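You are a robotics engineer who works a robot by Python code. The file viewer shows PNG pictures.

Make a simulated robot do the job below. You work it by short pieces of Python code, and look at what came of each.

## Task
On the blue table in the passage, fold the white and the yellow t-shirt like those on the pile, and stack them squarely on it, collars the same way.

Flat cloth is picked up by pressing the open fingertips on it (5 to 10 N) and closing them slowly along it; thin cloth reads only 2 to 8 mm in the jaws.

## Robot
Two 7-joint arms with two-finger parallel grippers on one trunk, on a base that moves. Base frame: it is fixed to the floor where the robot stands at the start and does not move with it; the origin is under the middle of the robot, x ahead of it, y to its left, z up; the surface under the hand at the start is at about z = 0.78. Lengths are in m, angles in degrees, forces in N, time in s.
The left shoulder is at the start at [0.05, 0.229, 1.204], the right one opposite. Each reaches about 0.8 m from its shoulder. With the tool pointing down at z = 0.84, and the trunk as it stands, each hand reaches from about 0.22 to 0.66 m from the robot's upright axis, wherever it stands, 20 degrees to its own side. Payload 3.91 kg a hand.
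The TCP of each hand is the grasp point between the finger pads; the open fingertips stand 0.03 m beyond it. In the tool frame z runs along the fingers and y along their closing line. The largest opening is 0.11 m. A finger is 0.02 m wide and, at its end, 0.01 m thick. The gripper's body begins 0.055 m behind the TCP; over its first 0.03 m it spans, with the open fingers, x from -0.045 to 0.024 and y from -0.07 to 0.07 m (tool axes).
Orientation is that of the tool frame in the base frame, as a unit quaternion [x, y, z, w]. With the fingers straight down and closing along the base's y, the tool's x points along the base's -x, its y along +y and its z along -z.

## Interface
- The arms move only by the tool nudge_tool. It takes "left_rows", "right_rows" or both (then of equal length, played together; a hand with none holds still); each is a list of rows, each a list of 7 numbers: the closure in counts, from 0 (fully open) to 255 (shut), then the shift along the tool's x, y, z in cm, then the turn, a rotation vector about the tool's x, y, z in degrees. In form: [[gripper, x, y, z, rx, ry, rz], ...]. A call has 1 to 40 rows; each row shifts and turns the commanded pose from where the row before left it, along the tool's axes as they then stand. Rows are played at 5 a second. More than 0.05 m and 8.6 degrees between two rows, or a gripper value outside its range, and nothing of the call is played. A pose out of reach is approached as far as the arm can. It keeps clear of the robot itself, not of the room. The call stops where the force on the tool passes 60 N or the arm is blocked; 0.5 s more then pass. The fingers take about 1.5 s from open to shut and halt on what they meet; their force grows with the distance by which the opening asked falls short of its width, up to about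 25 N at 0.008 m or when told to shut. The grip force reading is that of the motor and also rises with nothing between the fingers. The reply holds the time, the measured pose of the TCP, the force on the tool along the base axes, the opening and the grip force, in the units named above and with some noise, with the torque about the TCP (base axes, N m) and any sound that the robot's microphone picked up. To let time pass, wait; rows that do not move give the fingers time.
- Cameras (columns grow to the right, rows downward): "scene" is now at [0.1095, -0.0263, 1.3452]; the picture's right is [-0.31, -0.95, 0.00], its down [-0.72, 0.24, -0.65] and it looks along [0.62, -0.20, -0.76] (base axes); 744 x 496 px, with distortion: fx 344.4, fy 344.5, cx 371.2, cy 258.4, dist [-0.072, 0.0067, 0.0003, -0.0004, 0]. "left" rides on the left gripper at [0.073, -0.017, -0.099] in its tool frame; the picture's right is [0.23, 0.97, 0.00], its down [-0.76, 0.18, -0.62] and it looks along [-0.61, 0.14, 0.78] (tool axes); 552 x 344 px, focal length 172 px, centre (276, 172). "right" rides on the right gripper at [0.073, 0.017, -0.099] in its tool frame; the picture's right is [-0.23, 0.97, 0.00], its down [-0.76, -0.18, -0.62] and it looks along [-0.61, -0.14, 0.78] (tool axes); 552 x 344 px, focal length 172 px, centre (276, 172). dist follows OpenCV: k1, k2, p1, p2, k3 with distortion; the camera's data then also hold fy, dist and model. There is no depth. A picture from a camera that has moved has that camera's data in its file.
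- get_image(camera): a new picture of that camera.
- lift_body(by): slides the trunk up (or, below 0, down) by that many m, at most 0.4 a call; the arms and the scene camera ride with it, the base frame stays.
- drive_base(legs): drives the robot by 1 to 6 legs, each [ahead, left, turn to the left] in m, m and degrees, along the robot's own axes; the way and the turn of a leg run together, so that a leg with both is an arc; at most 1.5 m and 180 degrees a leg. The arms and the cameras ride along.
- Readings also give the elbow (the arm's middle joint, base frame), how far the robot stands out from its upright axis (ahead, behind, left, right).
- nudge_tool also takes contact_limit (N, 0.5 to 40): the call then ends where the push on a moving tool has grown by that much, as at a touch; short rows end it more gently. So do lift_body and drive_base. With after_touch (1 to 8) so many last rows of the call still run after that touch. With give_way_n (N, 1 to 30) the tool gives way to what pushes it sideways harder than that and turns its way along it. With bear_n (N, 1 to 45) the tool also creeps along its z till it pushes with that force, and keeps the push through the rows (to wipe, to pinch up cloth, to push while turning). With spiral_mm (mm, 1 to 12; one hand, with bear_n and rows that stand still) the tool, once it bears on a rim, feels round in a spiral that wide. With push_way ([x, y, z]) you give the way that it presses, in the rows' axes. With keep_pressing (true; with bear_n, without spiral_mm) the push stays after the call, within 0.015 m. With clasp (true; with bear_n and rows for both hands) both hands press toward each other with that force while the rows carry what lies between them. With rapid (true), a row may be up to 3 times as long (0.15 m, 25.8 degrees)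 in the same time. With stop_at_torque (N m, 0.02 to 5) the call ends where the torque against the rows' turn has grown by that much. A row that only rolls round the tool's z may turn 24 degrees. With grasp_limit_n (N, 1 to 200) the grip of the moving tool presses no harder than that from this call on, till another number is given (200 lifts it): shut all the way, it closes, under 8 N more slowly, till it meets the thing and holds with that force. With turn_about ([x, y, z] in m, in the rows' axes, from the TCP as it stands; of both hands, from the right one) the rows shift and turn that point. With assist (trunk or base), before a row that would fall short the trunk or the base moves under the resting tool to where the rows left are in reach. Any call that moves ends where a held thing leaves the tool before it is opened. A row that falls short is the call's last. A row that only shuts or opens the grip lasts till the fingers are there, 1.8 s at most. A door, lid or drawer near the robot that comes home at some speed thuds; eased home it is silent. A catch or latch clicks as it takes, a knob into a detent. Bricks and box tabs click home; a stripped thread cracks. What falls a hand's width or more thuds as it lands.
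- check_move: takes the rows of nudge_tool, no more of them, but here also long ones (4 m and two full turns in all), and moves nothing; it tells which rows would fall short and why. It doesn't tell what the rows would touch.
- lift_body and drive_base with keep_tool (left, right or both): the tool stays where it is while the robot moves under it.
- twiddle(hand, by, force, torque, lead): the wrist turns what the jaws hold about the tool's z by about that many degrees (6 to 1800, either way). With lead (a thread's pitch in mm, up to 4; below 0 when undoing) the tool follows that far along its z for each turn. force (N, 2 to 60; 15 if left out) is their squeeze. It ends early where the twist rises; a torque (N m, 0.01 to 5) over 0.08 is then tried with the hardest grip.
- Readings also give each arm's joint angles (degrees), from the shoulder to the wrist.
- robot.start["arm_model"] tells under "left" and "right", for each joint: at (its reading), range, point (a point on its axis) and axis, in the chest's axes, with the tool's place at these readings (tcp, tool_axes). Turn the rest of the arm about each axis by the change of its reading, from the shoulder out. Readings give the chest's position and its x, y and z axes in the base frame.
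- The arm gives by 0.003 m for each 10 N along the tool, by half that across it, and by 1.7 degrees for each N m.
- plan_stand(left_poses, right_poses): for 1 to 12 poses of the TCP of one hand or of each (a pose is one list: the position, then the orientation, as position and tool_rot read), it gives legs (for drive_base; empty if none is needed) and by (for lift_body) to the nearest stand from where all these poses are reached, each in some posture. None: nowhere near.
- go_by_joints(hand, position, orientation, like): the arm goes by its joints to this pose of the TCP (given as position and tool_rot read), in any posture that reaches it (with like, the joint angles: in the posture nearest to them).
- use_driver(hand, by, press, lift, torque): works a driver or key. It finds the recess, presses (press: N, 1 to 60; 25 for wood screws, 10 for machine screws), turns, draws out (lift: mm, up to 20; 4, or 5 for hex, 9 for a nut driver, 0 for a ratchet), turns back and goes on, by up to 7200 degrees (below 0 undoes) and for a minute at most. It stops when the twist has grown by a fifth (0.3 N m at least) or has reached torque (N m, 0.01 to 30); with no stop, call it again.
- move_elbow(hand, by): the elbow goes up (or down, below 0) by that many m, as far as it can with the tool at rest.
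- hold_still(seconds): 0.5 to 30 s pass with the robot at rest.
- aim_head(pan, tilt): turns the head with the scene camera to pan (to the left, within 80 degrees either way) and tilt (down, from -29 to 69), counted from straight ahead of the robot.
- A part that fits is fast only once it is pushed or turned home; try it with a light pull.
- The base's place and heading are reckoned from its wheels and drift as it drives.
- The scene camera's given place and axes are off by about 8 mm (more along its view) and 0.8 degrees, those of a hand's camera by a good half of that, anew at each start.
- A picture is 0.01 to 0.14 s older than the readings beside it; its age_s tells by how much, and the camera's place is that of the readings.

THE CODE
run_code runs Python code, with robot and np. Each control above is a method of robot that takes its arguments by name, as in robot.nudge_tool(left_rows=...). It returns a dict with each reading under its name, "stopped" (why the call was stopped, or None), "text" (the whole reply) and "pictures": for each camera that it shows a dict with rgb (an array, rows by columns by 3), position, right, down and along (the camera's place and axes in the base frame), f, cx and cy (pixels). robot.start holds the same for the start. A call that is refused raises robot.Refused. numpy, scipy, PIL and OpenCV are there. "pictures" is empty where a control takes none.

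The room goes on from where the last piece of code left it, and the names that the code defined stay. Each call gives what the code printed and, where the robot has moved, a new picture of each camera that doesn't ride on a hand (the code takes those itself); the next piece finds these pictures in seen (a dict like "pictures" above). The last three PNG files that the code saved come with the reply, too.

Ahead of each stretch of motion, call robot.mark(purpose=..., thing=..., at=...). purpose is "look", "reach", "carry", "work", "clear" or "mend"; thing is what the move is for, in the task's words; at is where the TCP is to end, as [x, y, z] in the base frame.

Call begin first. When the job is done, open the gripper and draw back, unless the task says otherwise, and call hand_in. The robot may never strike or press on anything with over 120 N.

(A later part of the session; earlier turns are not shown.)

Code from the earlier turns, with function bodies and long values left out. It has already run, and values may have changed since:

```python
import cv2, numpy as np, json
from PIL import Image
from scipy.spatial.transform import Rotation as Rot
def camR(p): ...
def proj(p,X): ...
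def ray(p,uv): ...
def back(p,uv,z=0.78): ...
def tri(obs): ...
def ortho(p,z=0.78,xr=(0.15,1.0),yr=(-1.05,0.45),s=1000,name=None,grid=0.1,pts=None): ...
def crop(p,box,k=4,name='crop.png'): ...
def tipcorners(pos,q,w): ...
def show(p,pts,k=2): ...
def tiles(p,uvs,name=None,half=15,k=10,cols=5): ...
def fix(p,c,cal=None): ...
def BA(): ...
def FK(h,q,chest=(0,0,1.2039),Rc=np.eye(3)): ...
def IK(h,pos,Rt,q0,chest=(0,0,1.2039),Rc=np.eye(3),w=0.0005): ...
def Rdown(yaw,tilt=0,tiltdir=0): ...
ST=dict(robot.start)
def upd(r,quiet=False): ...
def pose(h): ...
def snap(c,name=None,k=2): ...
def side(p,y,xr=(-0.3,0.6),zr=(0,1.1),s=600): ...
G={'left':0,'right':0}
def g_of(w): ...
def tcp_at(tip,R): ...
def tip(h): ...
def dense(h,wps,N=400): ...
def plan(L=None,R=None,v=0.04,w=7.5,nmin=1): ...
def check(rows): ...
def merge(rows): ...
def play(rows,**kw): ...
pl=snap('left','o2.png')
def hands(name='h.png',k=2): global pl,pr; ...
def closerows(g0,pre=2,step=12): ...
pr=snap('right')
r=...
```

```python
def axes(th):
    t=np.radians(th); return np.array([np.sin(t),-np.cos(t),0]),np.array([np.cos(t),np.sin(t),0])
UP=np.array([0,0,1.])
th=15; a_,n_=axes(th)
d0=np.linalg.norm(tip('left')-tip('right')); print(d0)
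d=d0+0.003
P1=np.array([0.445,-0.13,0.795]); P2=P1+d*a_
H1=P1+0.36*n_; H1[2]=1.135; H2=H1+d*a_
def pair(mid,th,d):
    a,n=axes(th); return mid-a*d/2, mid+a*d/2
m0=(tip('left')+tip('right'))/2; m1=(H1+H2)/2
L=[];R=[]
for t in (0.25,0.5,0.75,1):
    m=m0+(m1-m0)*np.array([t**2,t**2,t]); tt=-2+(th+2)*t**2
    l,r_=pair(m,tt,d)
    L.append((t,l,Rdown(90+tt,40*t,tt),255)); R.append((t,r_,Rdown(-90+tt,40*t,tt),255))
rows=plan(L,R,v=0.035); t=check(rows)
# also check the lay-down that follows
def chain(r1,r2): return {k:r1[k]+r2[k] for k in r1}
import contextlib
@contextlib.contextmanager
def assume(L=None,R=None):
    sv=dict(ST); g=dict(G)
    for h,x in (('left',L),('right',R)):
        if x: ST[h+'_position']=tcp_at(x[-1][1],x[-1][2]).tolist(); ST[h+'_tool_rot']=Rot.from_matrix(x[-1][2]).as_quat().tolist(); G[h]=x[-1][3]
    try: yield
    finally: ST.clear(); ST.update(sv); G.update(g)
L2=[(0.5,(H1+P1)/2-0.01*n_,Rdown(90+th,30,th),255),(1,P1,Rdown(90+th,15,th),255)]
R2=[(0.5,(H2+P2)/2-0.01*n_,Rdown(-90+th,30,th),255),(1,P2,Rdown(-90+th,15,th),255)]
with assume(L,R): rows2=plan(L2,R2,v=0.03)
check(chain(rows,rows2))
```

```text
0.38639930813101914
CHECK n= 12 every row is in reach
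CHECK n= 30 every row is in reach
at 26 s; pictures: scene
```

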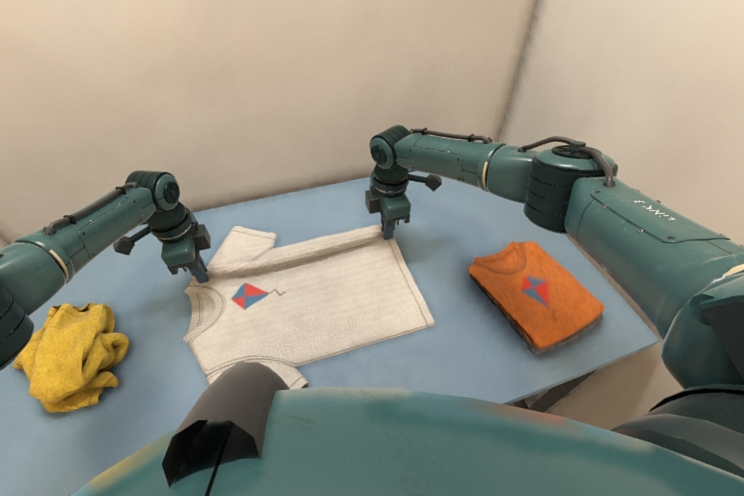

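```python
robot.mark(purpose='work',thing='white t-shirt',at=tcp_at(L[-1][1],L[-1][2]).tolist())
rows=plan(L,R,v=0.028)
play(rows); hands(); ps=snap('scene','o1.png')
```

```text
t 29.2 stopped: None
  left [0.7732, -0.0433, 1.1581] F [0.7, -2.3, 0.8] w 0.004 gf 25.4 q [95.7, 42.9, -80.3, 88.1, 59.2, -82.8, -31.2] el [0.4371, 0.12, 1.231]
  right [0.8761, -0.4177, 1.1579] F [-0.7, 1.6, -0.3] w 0.0038 gf 25.3 q [95.3, 14.7, -78.0, 48.3, 71.7, -65.4, -69.7] el [0.504, -0.5952, 1.2361]
  > left joints allow a turn about the tool's z of: [140.0, -270.0]
  > right joints allow a turn about the tool's z of: [250.0, -100.0]
  base [0.1552, -0.3059, 0.0] chest z 1.2036 out [0.76, 0.3, 0.49, 0.36]
at 30 s; pictures: scene, h.png, o1.png
```

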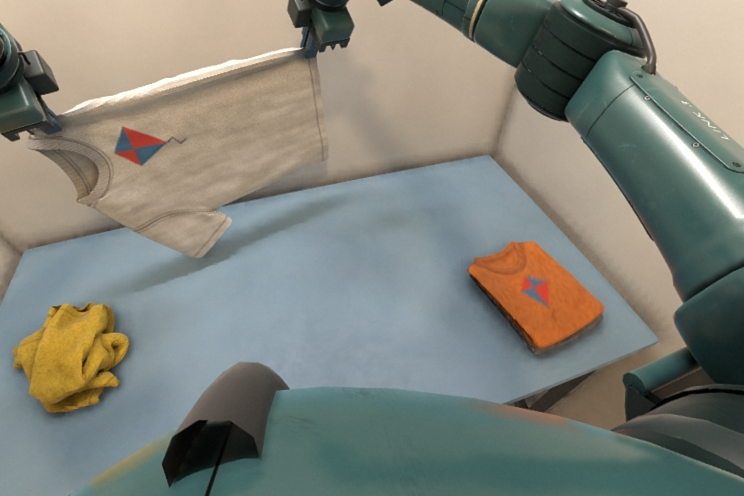

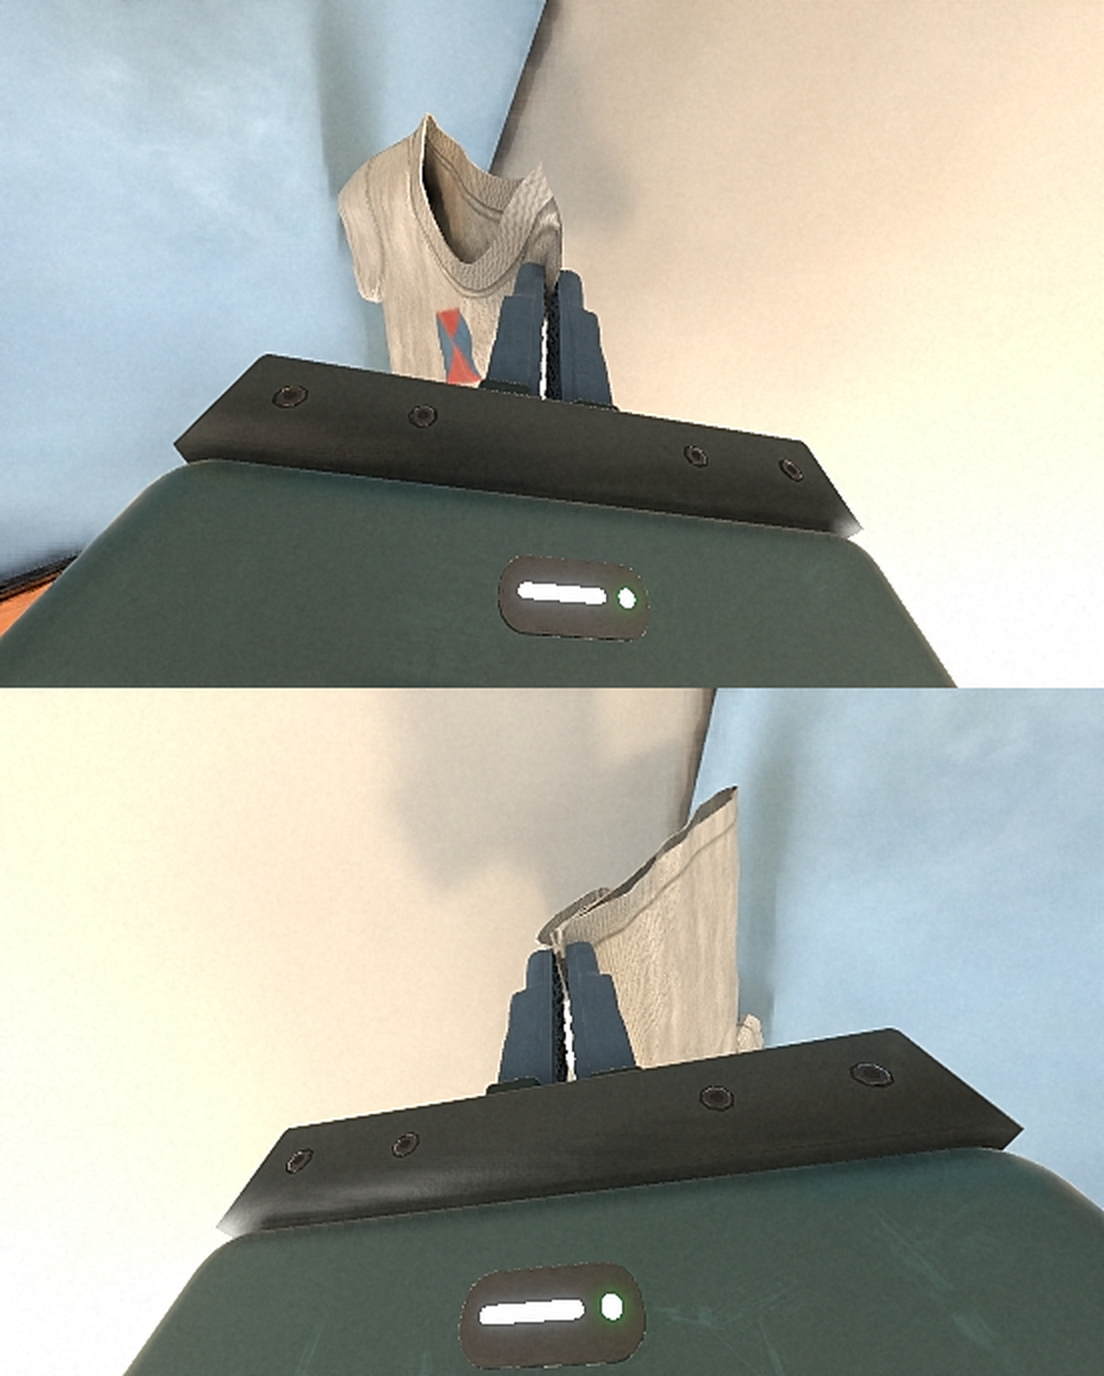

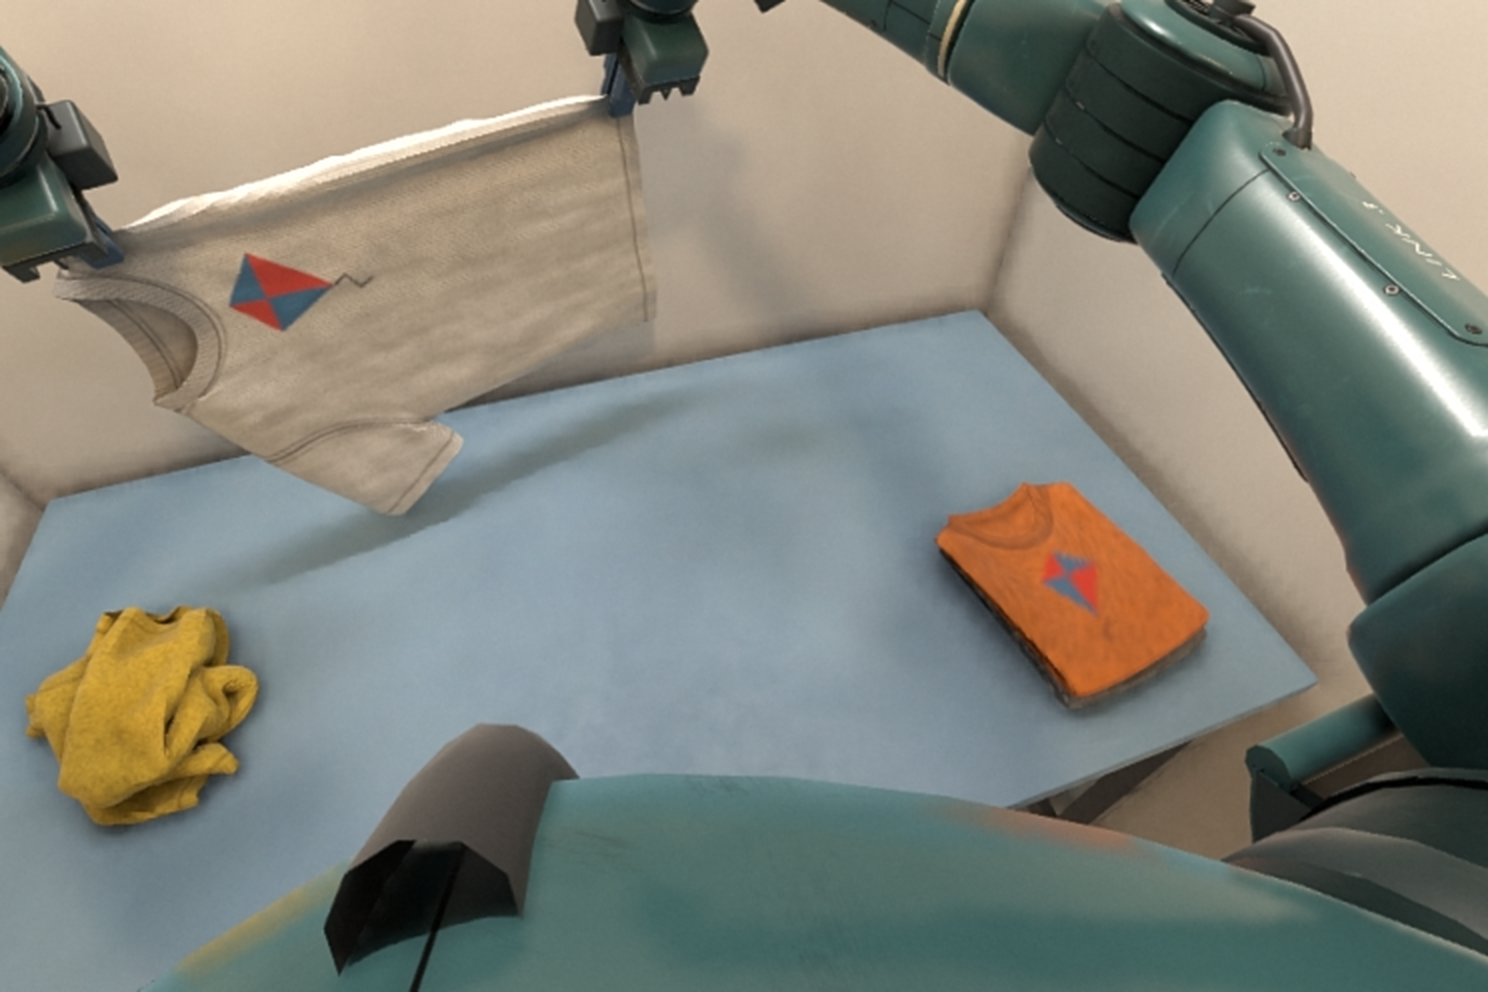

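```python
def wp(f,z): 
    p=P1+f*n_; p[2]=z; return p
pts=[(0.12,wp(0.325,1.10),38),(0.3,wp(0.255,1.03),35),(0.55,wp(0.16,0.935),30),(0.8,wp(0.065,0.84),22),(1,P1,15)]
L2=[(t,p,Rdown(90+th,k,th),255) for t,p,k in pts]
R2=[(t,p+(d-0.002*t)*a_,Rdown(-90+th,k,th),255) for t,p,k in pts]
rows=plan(L2,R2,v=0.028); check(rows)
robot.mark(purpose='work',thing='white t-shirt',at=tcp_at(P1,L2[-1][2]).tolist())
play(rows); hands(); ps=snap('scene'); _=ortho(ps,z=0.783,name='o1.png')
```

```text
CHECK n= 19 every row is in reach
t 35.2 stopped: None
  left [0.4373, -0.1329, 0.8243] F [0.5, -0.5, 0.6] w 0.0038 gf 24.9 q [55.6, 49.4, -102.0, 132.5, 32.7, -83.5, 16.8] el [0.3748, 0.1458, 1.0782]
  right [0.537, -0.5063, 0.8235] F [-0.3, 0.6, 0.1] w 0.0038 gf 25.0 q [62.1, 54.6, -97.4, 117.6, 47.1, -63.8, -30.9] el [0.3729, -0.7761, 1.1099]
  > left joints allow a turn about the tool's z of: [220.0, -230.0]
  > right joints allow a turn about the tool's z of: [270.0, -170.0]
  base [0.1552, -0.3059, 0.0] chest z 1.2034 out [0.44, 0.3, 0.52, 0.53]
at 35 s; pictures: scene, h.png, o1.png
```

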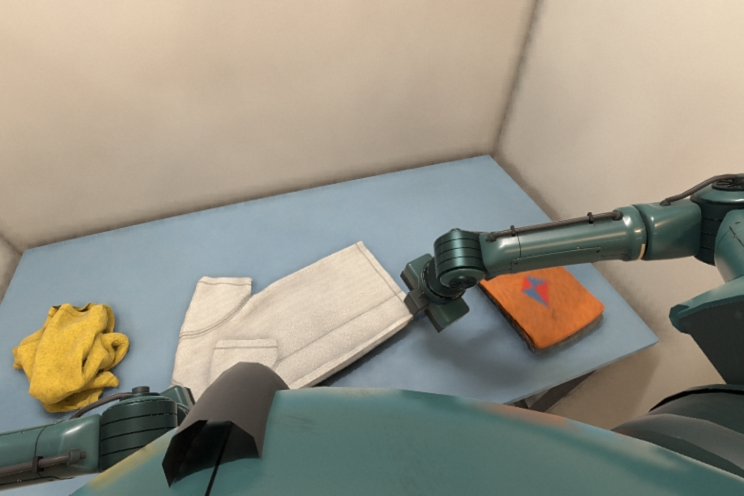

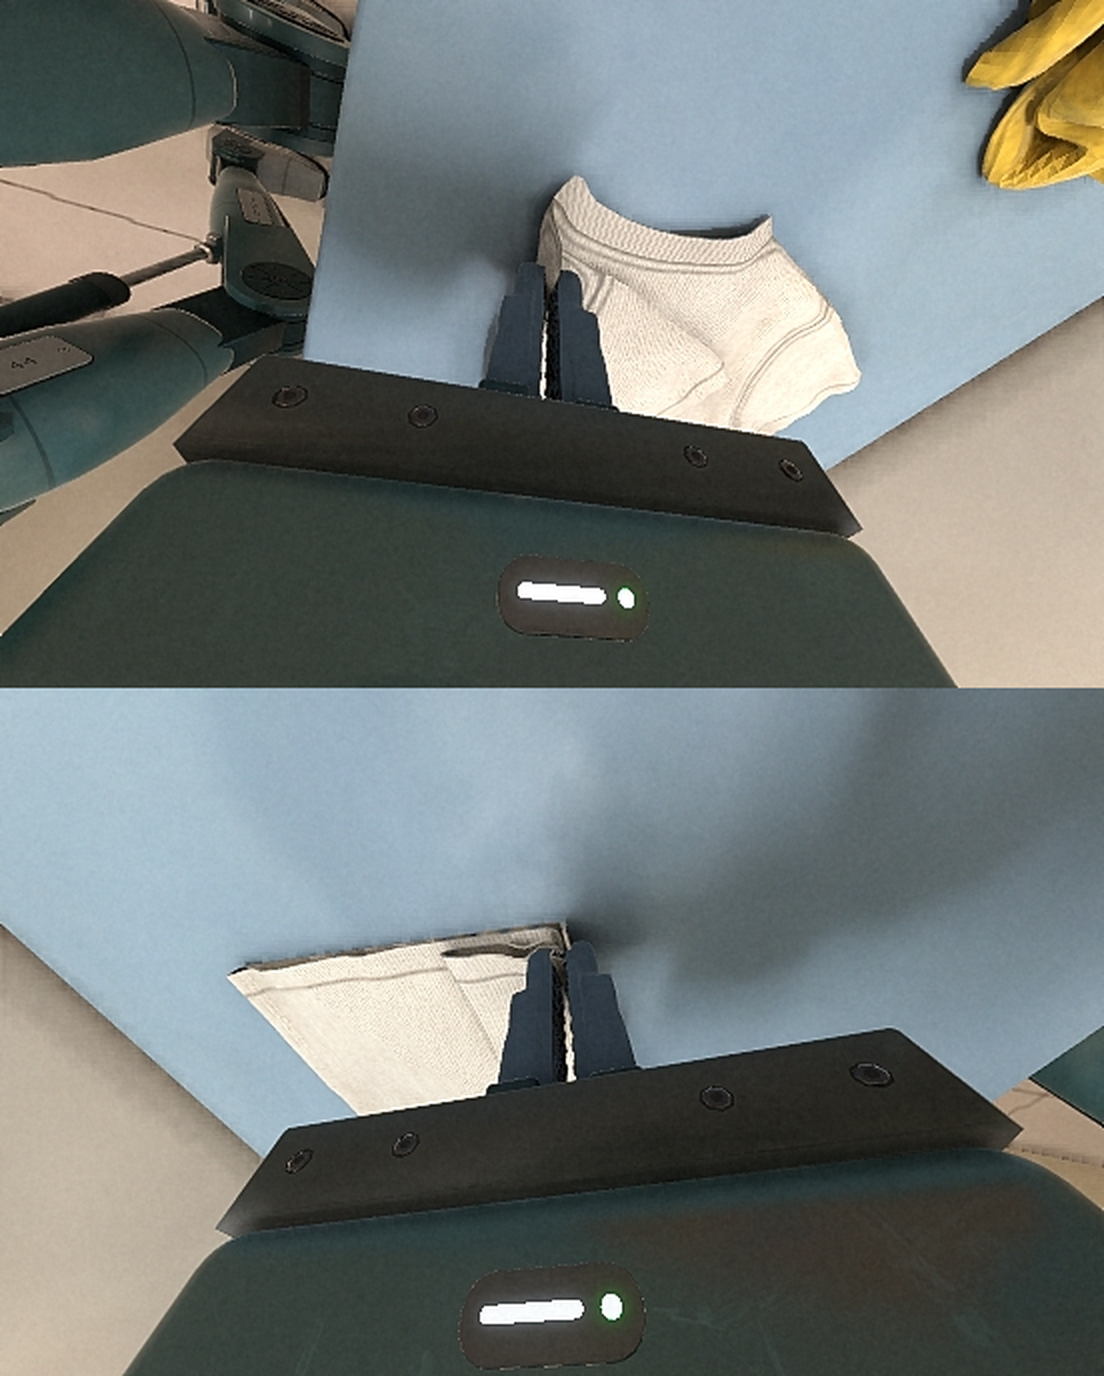

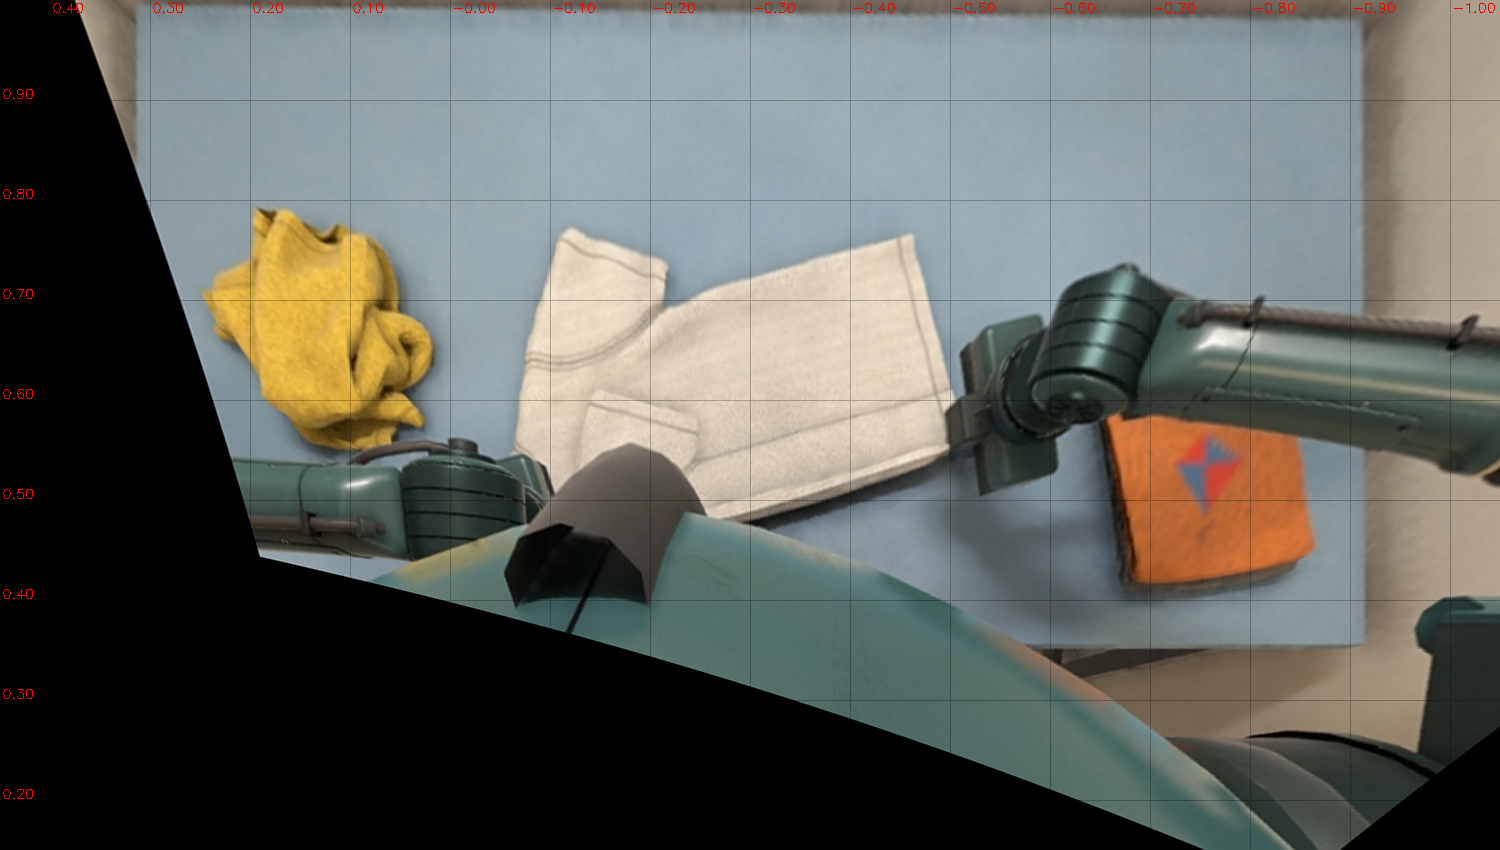

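```python
g3=g_of(0.034)
robot.mark(purpose='clear',thing='white t-shirt',at=(P1+[0,0,0.09]).tolist())
play({'left_rows':[[g3,0,0,0,0,0,0]],'right_rows':[[g3,0,0,0,0,0,0]]})
tl_,tr_=tip('left'),tip('right')
L=[(0.25,tl_+0.04*UP-0.008*n_,Rdown(90+th,12,th),g3),(1,np.array([0.60,-0.10,0.93]),Rdown(90+th,0,th),g3)]
R=[(0.25,tr_+0.04*UP-0.008*n_,Rdown(-90+th,12,th),g3),(1,np.array([0.66,-0.49,0.93]),Rdown(-90+th,0,th),g3)]
rows=plan(L,R); check(rows)
robot.mark(purpose='reach',thing='white t-shirt',at=[0.60,-0.10,0.96])
play(rows); hands(); ps=snap('scene')
def views(xr,yr,s=1500,z=0.783,cams=None,name='o1.png',pts=None,horiz=True):
    ims=[ortho(p,z=z,xr=xr,yr=yr,s=s,grid=0.05,pts=pts) for p in (cams or (pl,ps,pr))]
    Image.fromarray(np.hstack(ims) if horiz else np.vstack(ims)).save(name)
views((0.35,0.85),(-0.6,0.0),s=1400,cams=(pl,pr))
views((0.35,0.85),(-0.6,0.0),s=1800,cams=(ps,),name='o2.png')
```

```text
t 36.0 stopped: None
  left [0.4373, -0.1328, 0.8244] F [0.2, -0.2, 0.5] w 0.0338 gf 0.0 q [55.6, 49.4, -102.0, 132.5, 32.7, -83.5, 16.8] el [0.3748, 0.1458, 1.0782]
  right [0.537, -0.5064, 0.8236] F [-0.3, 0.2, -0.2] w 0.0338 gf 0.1 q [62.2, 54.6, -97.4, 117.6, 47.1, -63.8, -30.9] el [0.3729, -0.7761, 1.1099]
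  > left joints allow a turn about the tool's z of: [220.0, -230.0]
  > right joints allow a turn about the tool's z of: [270.0, -170.0]
  base [0.1552, -0.306, 0.0] chest z 1.2034 out [0.44, 0.3, 0.52, 0.53]
CHECK n= 8 every row is in reach
t 38.1 stopped: None
  left [0.6004, -0.0985, 0.961] F [0.1, 0.3, 0.1] w 0.0338 gf 0.1 q [78.1, 48.0, -84.3, 104.6, 81.6, -88.7, -18.8] el [0.416, 0.1399, 1.16]
  right [0.6594, -0.49, 0.9613] F [-0.2, -0.2, -0.2] w 0.0338 gf 0.1 q [81.5, 38.2, -87.2, 88.7, 83.7, -87.1, -54.2] el [0.4539, -0.711, 1.167]
  > left joints allow a turn about the tool's z of: [150.0, -190.0]
  > right joints allow a turn about the tool's z of: [230.0, -110.0]
  base [0.1552, -0.3059, 0.0] chest z 1.2033 out [0.57, 0.3, 0.51, 0.47]
at 38 s; pictures: scene, h.png, o1.png, o2.png
```

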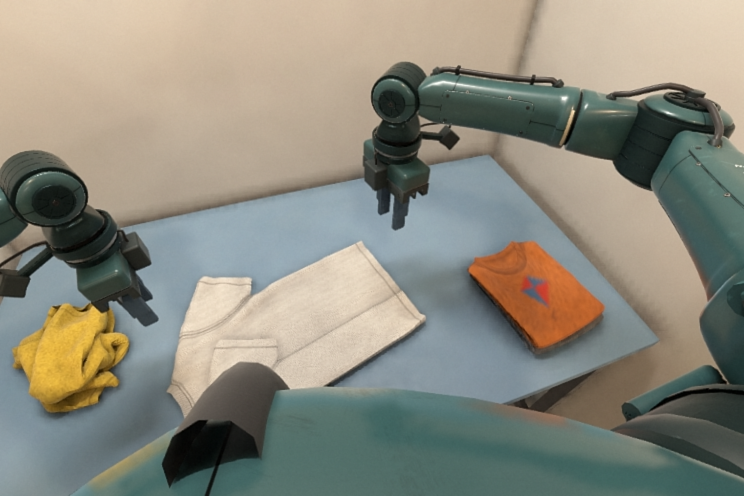

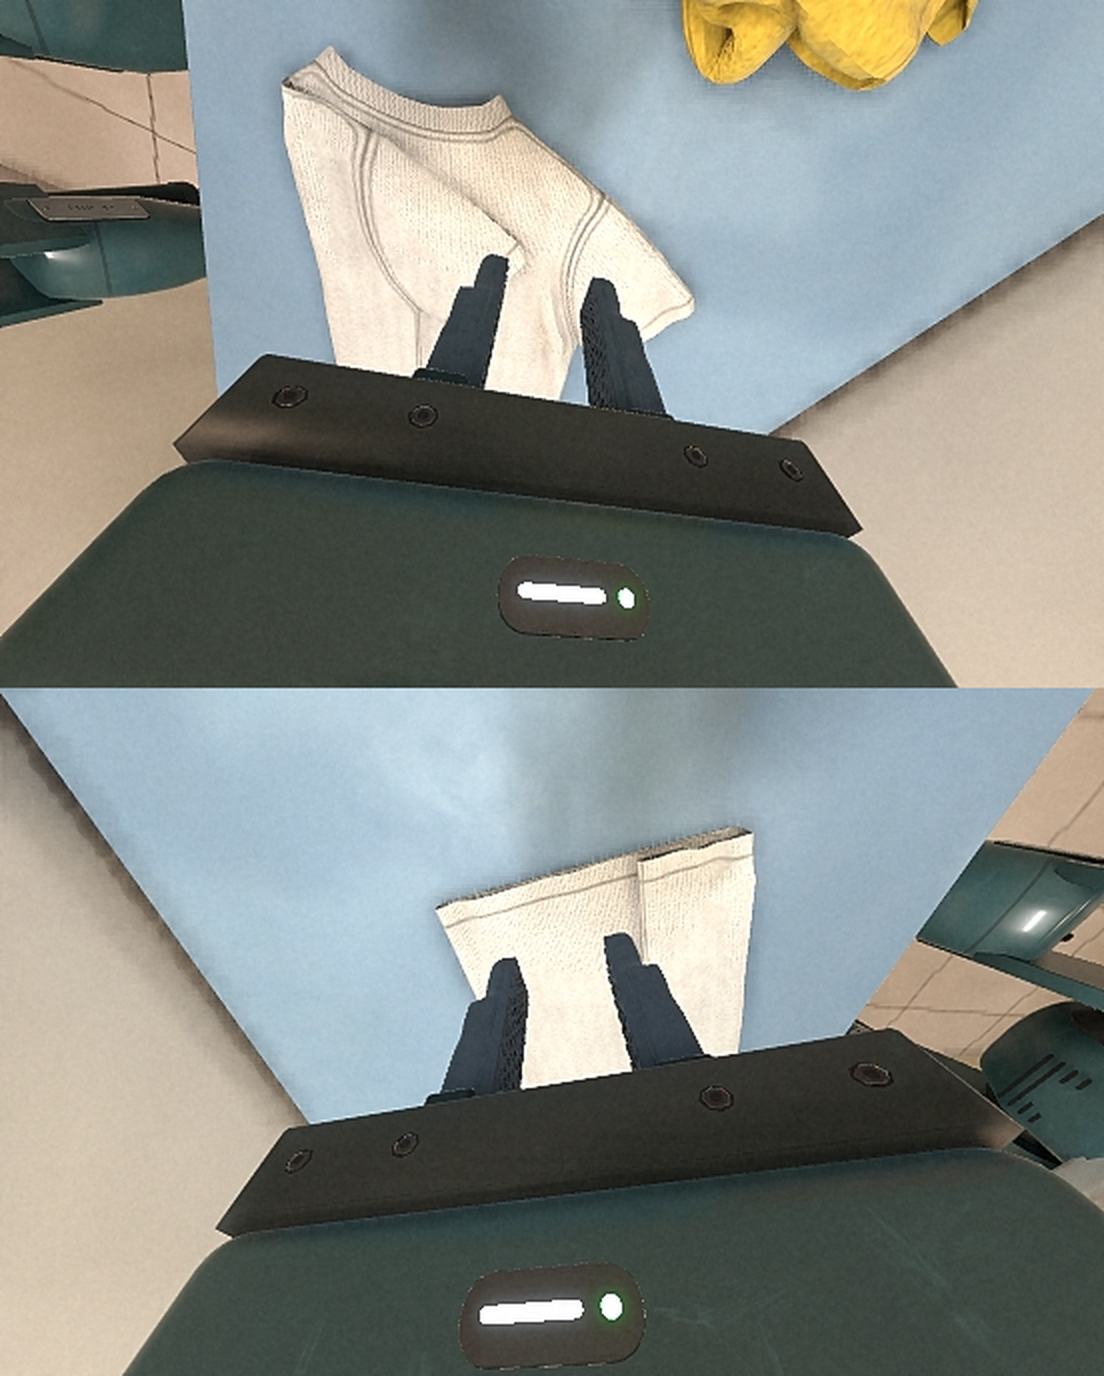

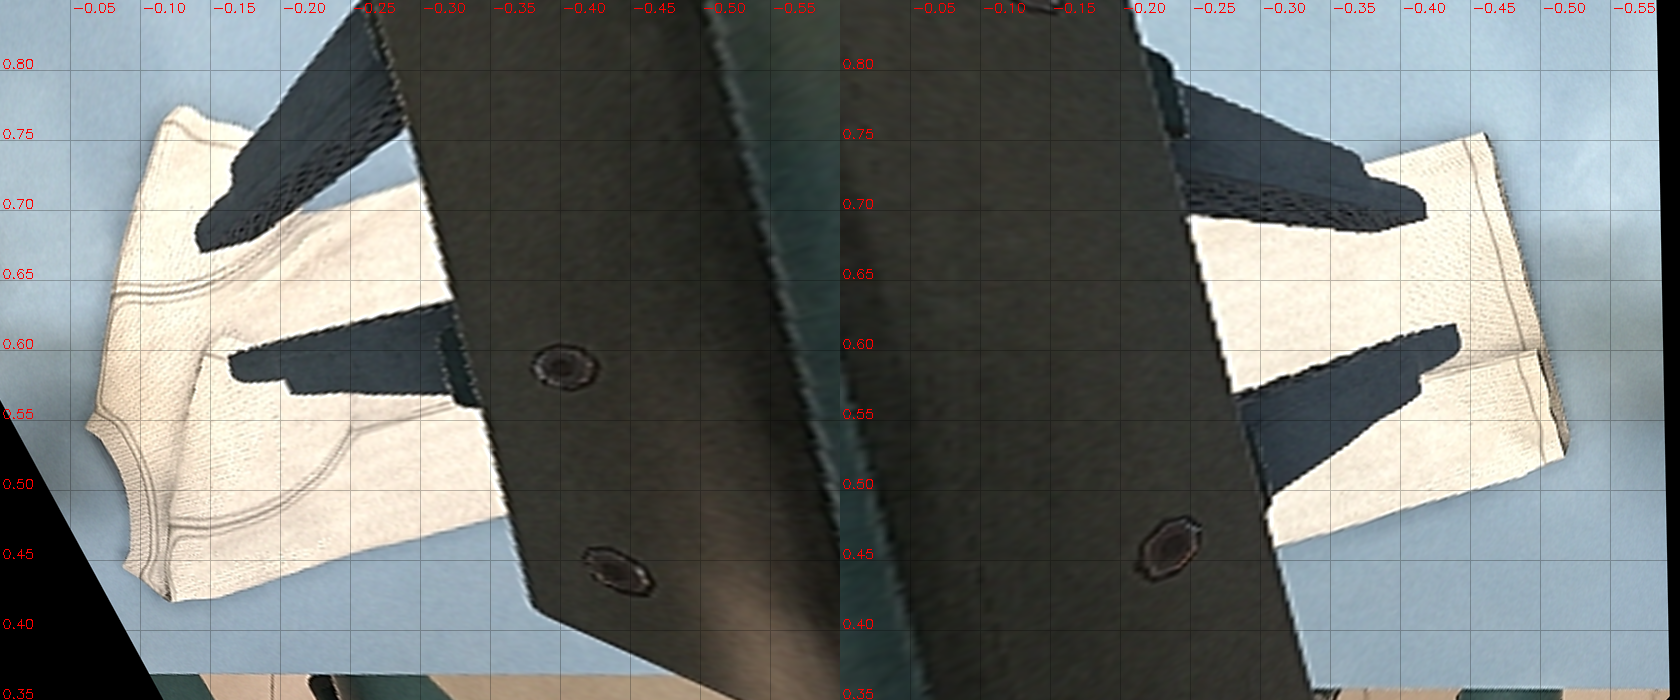

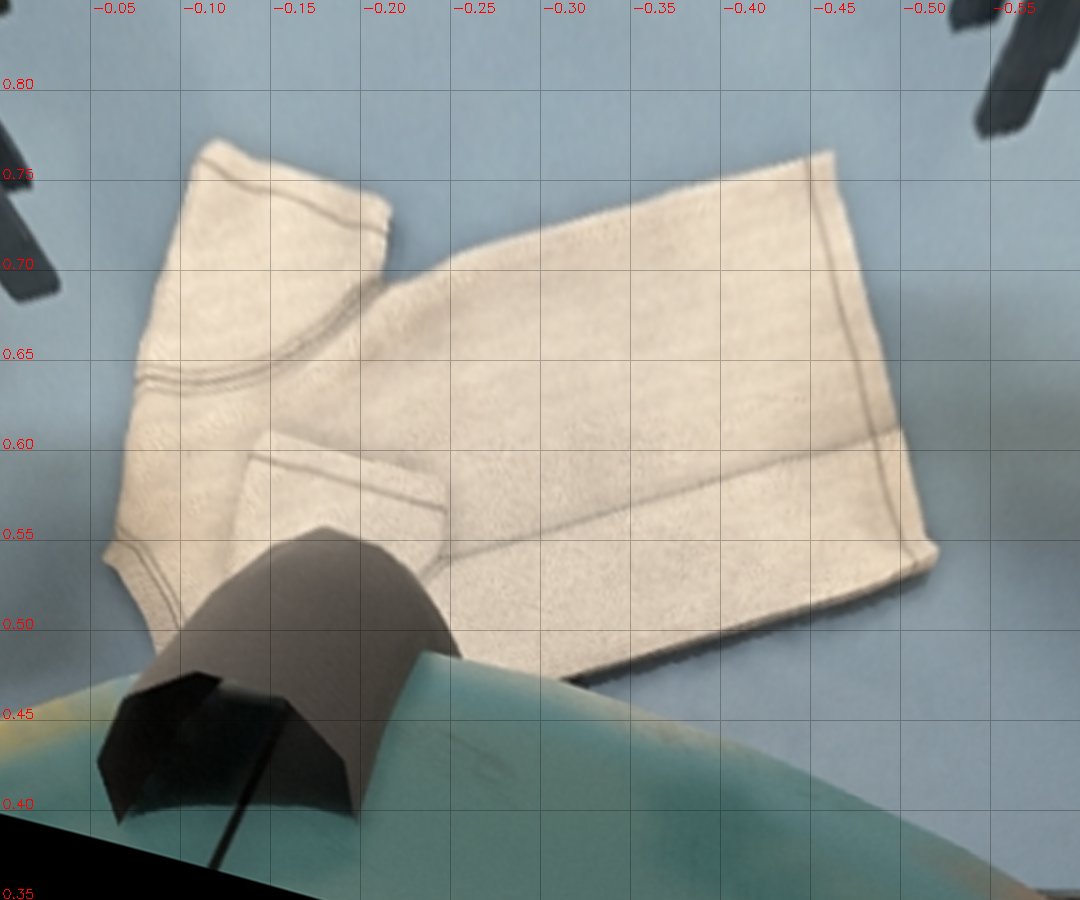

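```python
def az(deg): return np.array([np.cos(np.radians(deg)),np.sin(np.radians(deg)),0])
def V(x,y,z=0): return np.array([x,y,z],float)
w2=0.030; g2=g_of(w2)
uL=az(-22.6); uR=n_
EL=V(0.760,-0.164); ER=V(0.756,-0.461)-0.016*a_
CL=EL-(0.005+w2/2)*uL; CR=ER-(0.005+w2/2)*uR
RL2=Rdown(90-22.6); RR2=Rdown(-90+th)
L=[(0.65,CL+V(-0.01,0,0.84),RL2,g2),(1,CL+V(0,0,0.797),RL2,g2)]
R=[(0.65,CR+V(-0.005,0,0.84),RR2,g2),(1,CR+V(0,0,0.794),RR2,g2)]
rows=plan(L,R); check(rows)
robot.mark(purpose='reach',thing='white t-shirt',at=(CL+V(0,0,0.814)).tolist())
play(rows); hands()
def local(z=0.783,r=0.09,name='o1.png',hs=('left','right')):
    ims=[]
    for h in hs:
        p={'left':pl,'right':pr}[h]; c=np.round(tip(h),2); R=pose(h)[1]; w=ST[h+'_grip_width']
        pts=[tip(h)+R@np.array([x,s*(w/2+y),0]) for s in (1,-1) for x in (-.01,.01) for y in (0,.01)]
        ims.append(ortho(p,z=z,xr=(c[0]-r,c[0]+r-1e-6),yr=(c[1]-r,c[1]+r-1e-6),s=360/r,grid=0.02,pts=pts)[:718,:718])
    Image.fromarray(np.hstack(ims)).save(name)
local()
```

```text
CHECK n= 8 every row is in reach
t 40.1 stopped: None
  left [0.7412, -0.156, 0.826] F [0.0, -0.1, 0.2] w 0.0298 gf 0.1 q [69.9, 13.9, -87.3, 44.7, 77.3, -75.0, -80.7] el [0.486, -0.022, 1.099]
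  right [0.7335, -0.452, 0.8231] F [-0.4, 0.1, -0.3] w 0.0298 gf 0.1 q [70.3, 15.7, -89.9, 48.6, 79.0, -73.7, -70.3] el [0.4871, -0.5987, 1.101]
  > left joints allow a turn about the tool's z of: [90.0, -250.0]
  > right joints allow a turn about the tool's z of: [240.0, -100.0]
  base [0.1552, -0.3059, 0.0] chest z 1.2034 out [0.65, 0.3, 0.35, 0.36]
at 40 s; pictures: scene, h.png, o1.png
```

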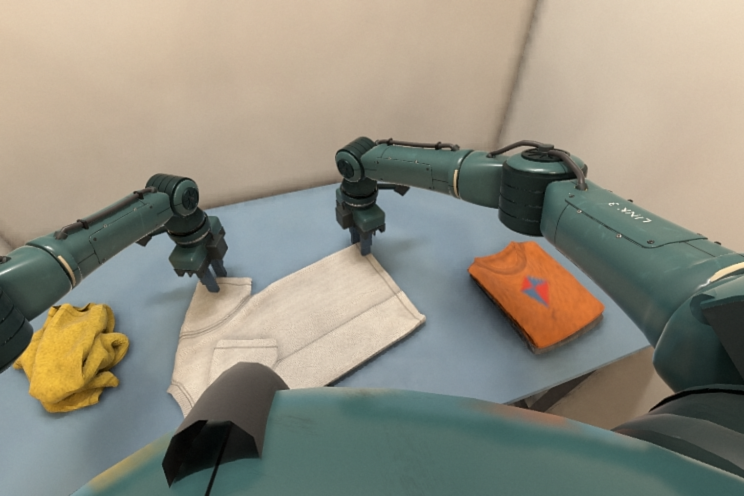

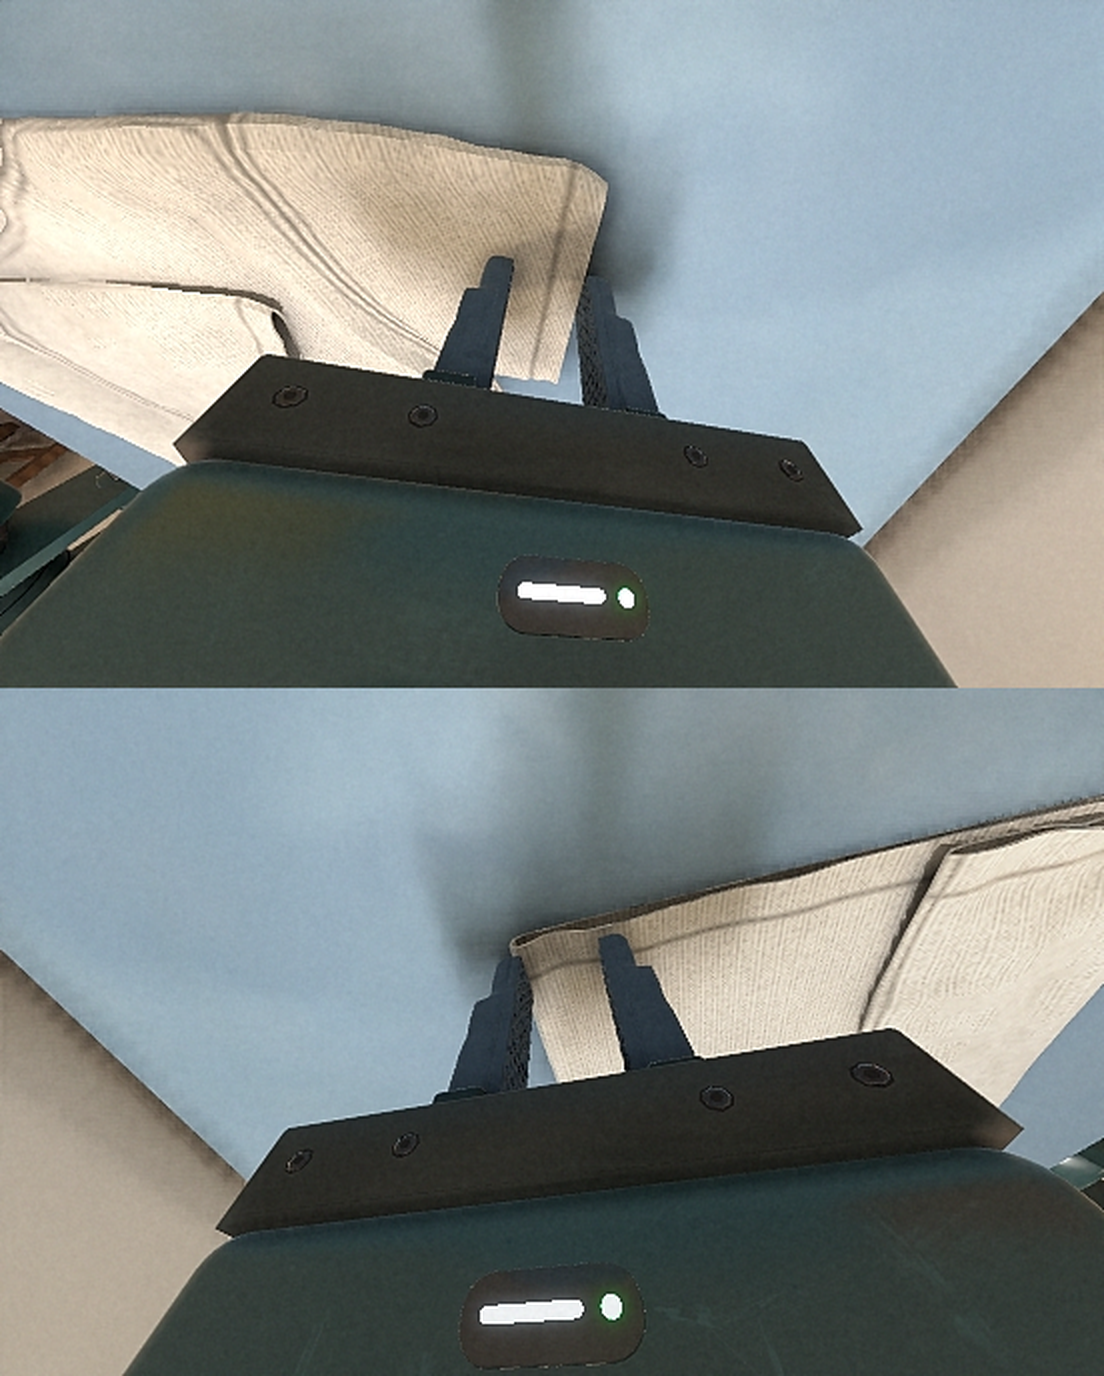

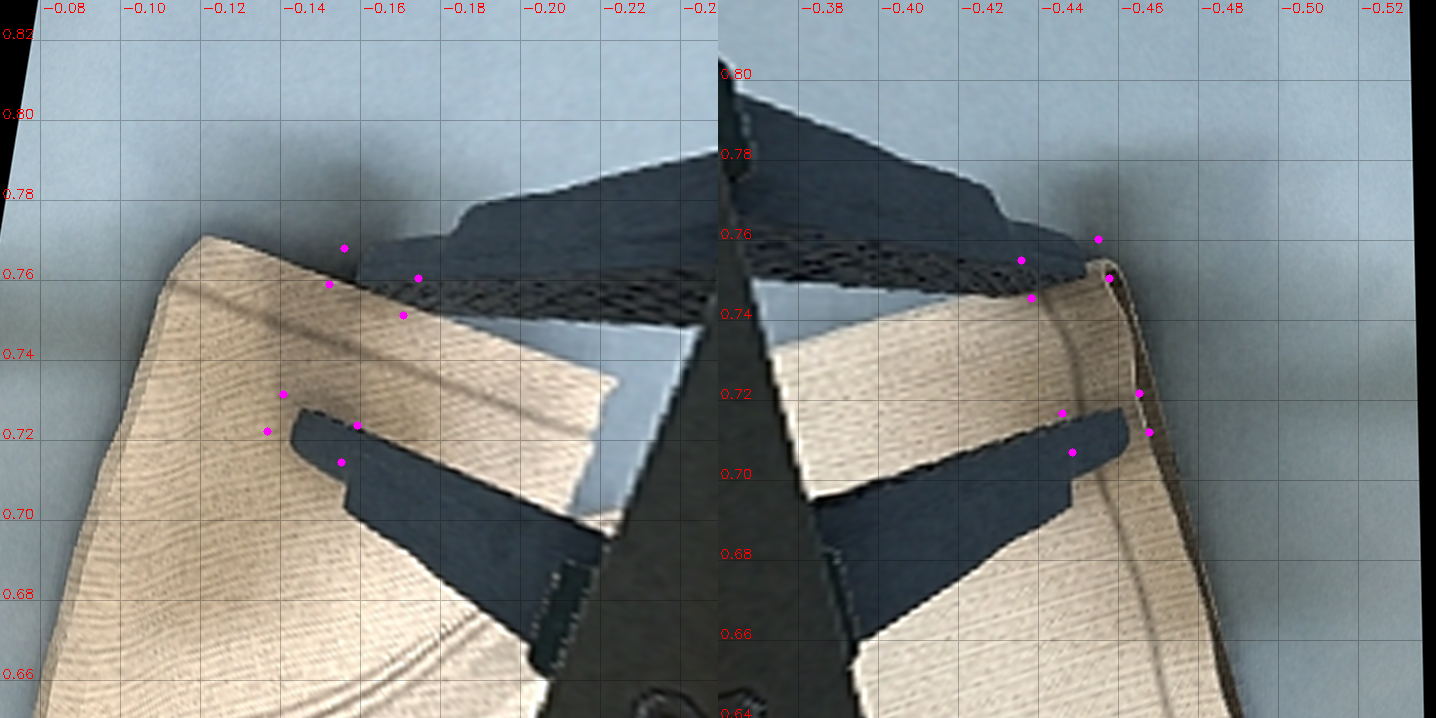

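```python
def pinch(spec,force=7,pre=6,step=9):
    """spec: hand -> dict(shift=world vector made on the way down, drift=world vector made while closing)"""
    rows={}
    n=max(len(range(G[h]+step,230,step)) for h in spec)
    for h,sp in spec.items():
        R=pose(h)[1]; g0=G[h]
        s=R.T@np.array(sp.get('shift',[0,0,0]),float)*100; dr=R.T@np.array(sp.get('drift',[0,0,0]),float)*100
        rr=[[g0,*s.tolist(),0,0,0]]+[[g0,0,0,0,0,0,0]]*(pre-1)
        gs=[int(round(x)) for x in np.linspace(g0,226,n+1)[1:]]+[255]
        tot=246-g0; gprev=g0
        for g in gs:
            f=(min(g,246)-gprev)/tot; gprev=g
            rr.append([g,*(dr*f).tolist(),0,0,0])
        rr+=[[255,0,0,0,0,0,0]]
        rows[h+'_rows']=rr
    return play(rows,bear_n=force)
r=pinch({'left':dict(shift=-0.005*uL-0.005*UP,drift=-0.013*uL),'right':dict(shift=-0.003*uR-0.002*a_-0.006*UP,drift=-0.013*uR)})
hands(); print(tip('left'),tip('right'))
def jaws(name='c1.png',hs=('left','right')):
    ims=[cv2.resize({'left':pl,'right':pr}[h]['rgb'][90:180,225:335],None,fx=7,fy=7,interpolation=cv2.INTER_CUBIC) for h in hs]
    Image.fromarray(np.hstack(ims)).save(name)
jaws()
```

```text
t 42.9 stopped: None
  left [0.7258, -0.15, 0.814] F [1.8, 0.1, 7.4] w 0.005 gf 5.9 q [68.1, 17.5, -87.5, 51.0, 75.8, -73.6, -77.7] el [0.4789, -0.0021, 1.0919]
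  right [0.7186, -0.4537, 0.8099] F [1.1, 0.3, 6.2] w 0.0044 gf 4.5 q [68.6, 18.0, -90.3, 53.4, 77.1, -72.5, -67.6] el [0.4811, -0.6113, 1.0941]
  > left joints allow a turn about the tool's z of: [90.0, -250.0]
  > right joints allow a turn about the tool's z of: [240.0, -100.0]
  base [0.1553, -0.3059, 0.0] chest z 1.2036 out [0.63, 0.3, 0.37, 0.37]
[ 0.726 -0.15   0.784] [ 0.719 -0.454  0.78 ]
at 43 s; pictures: scene, h.png, c1.png
```

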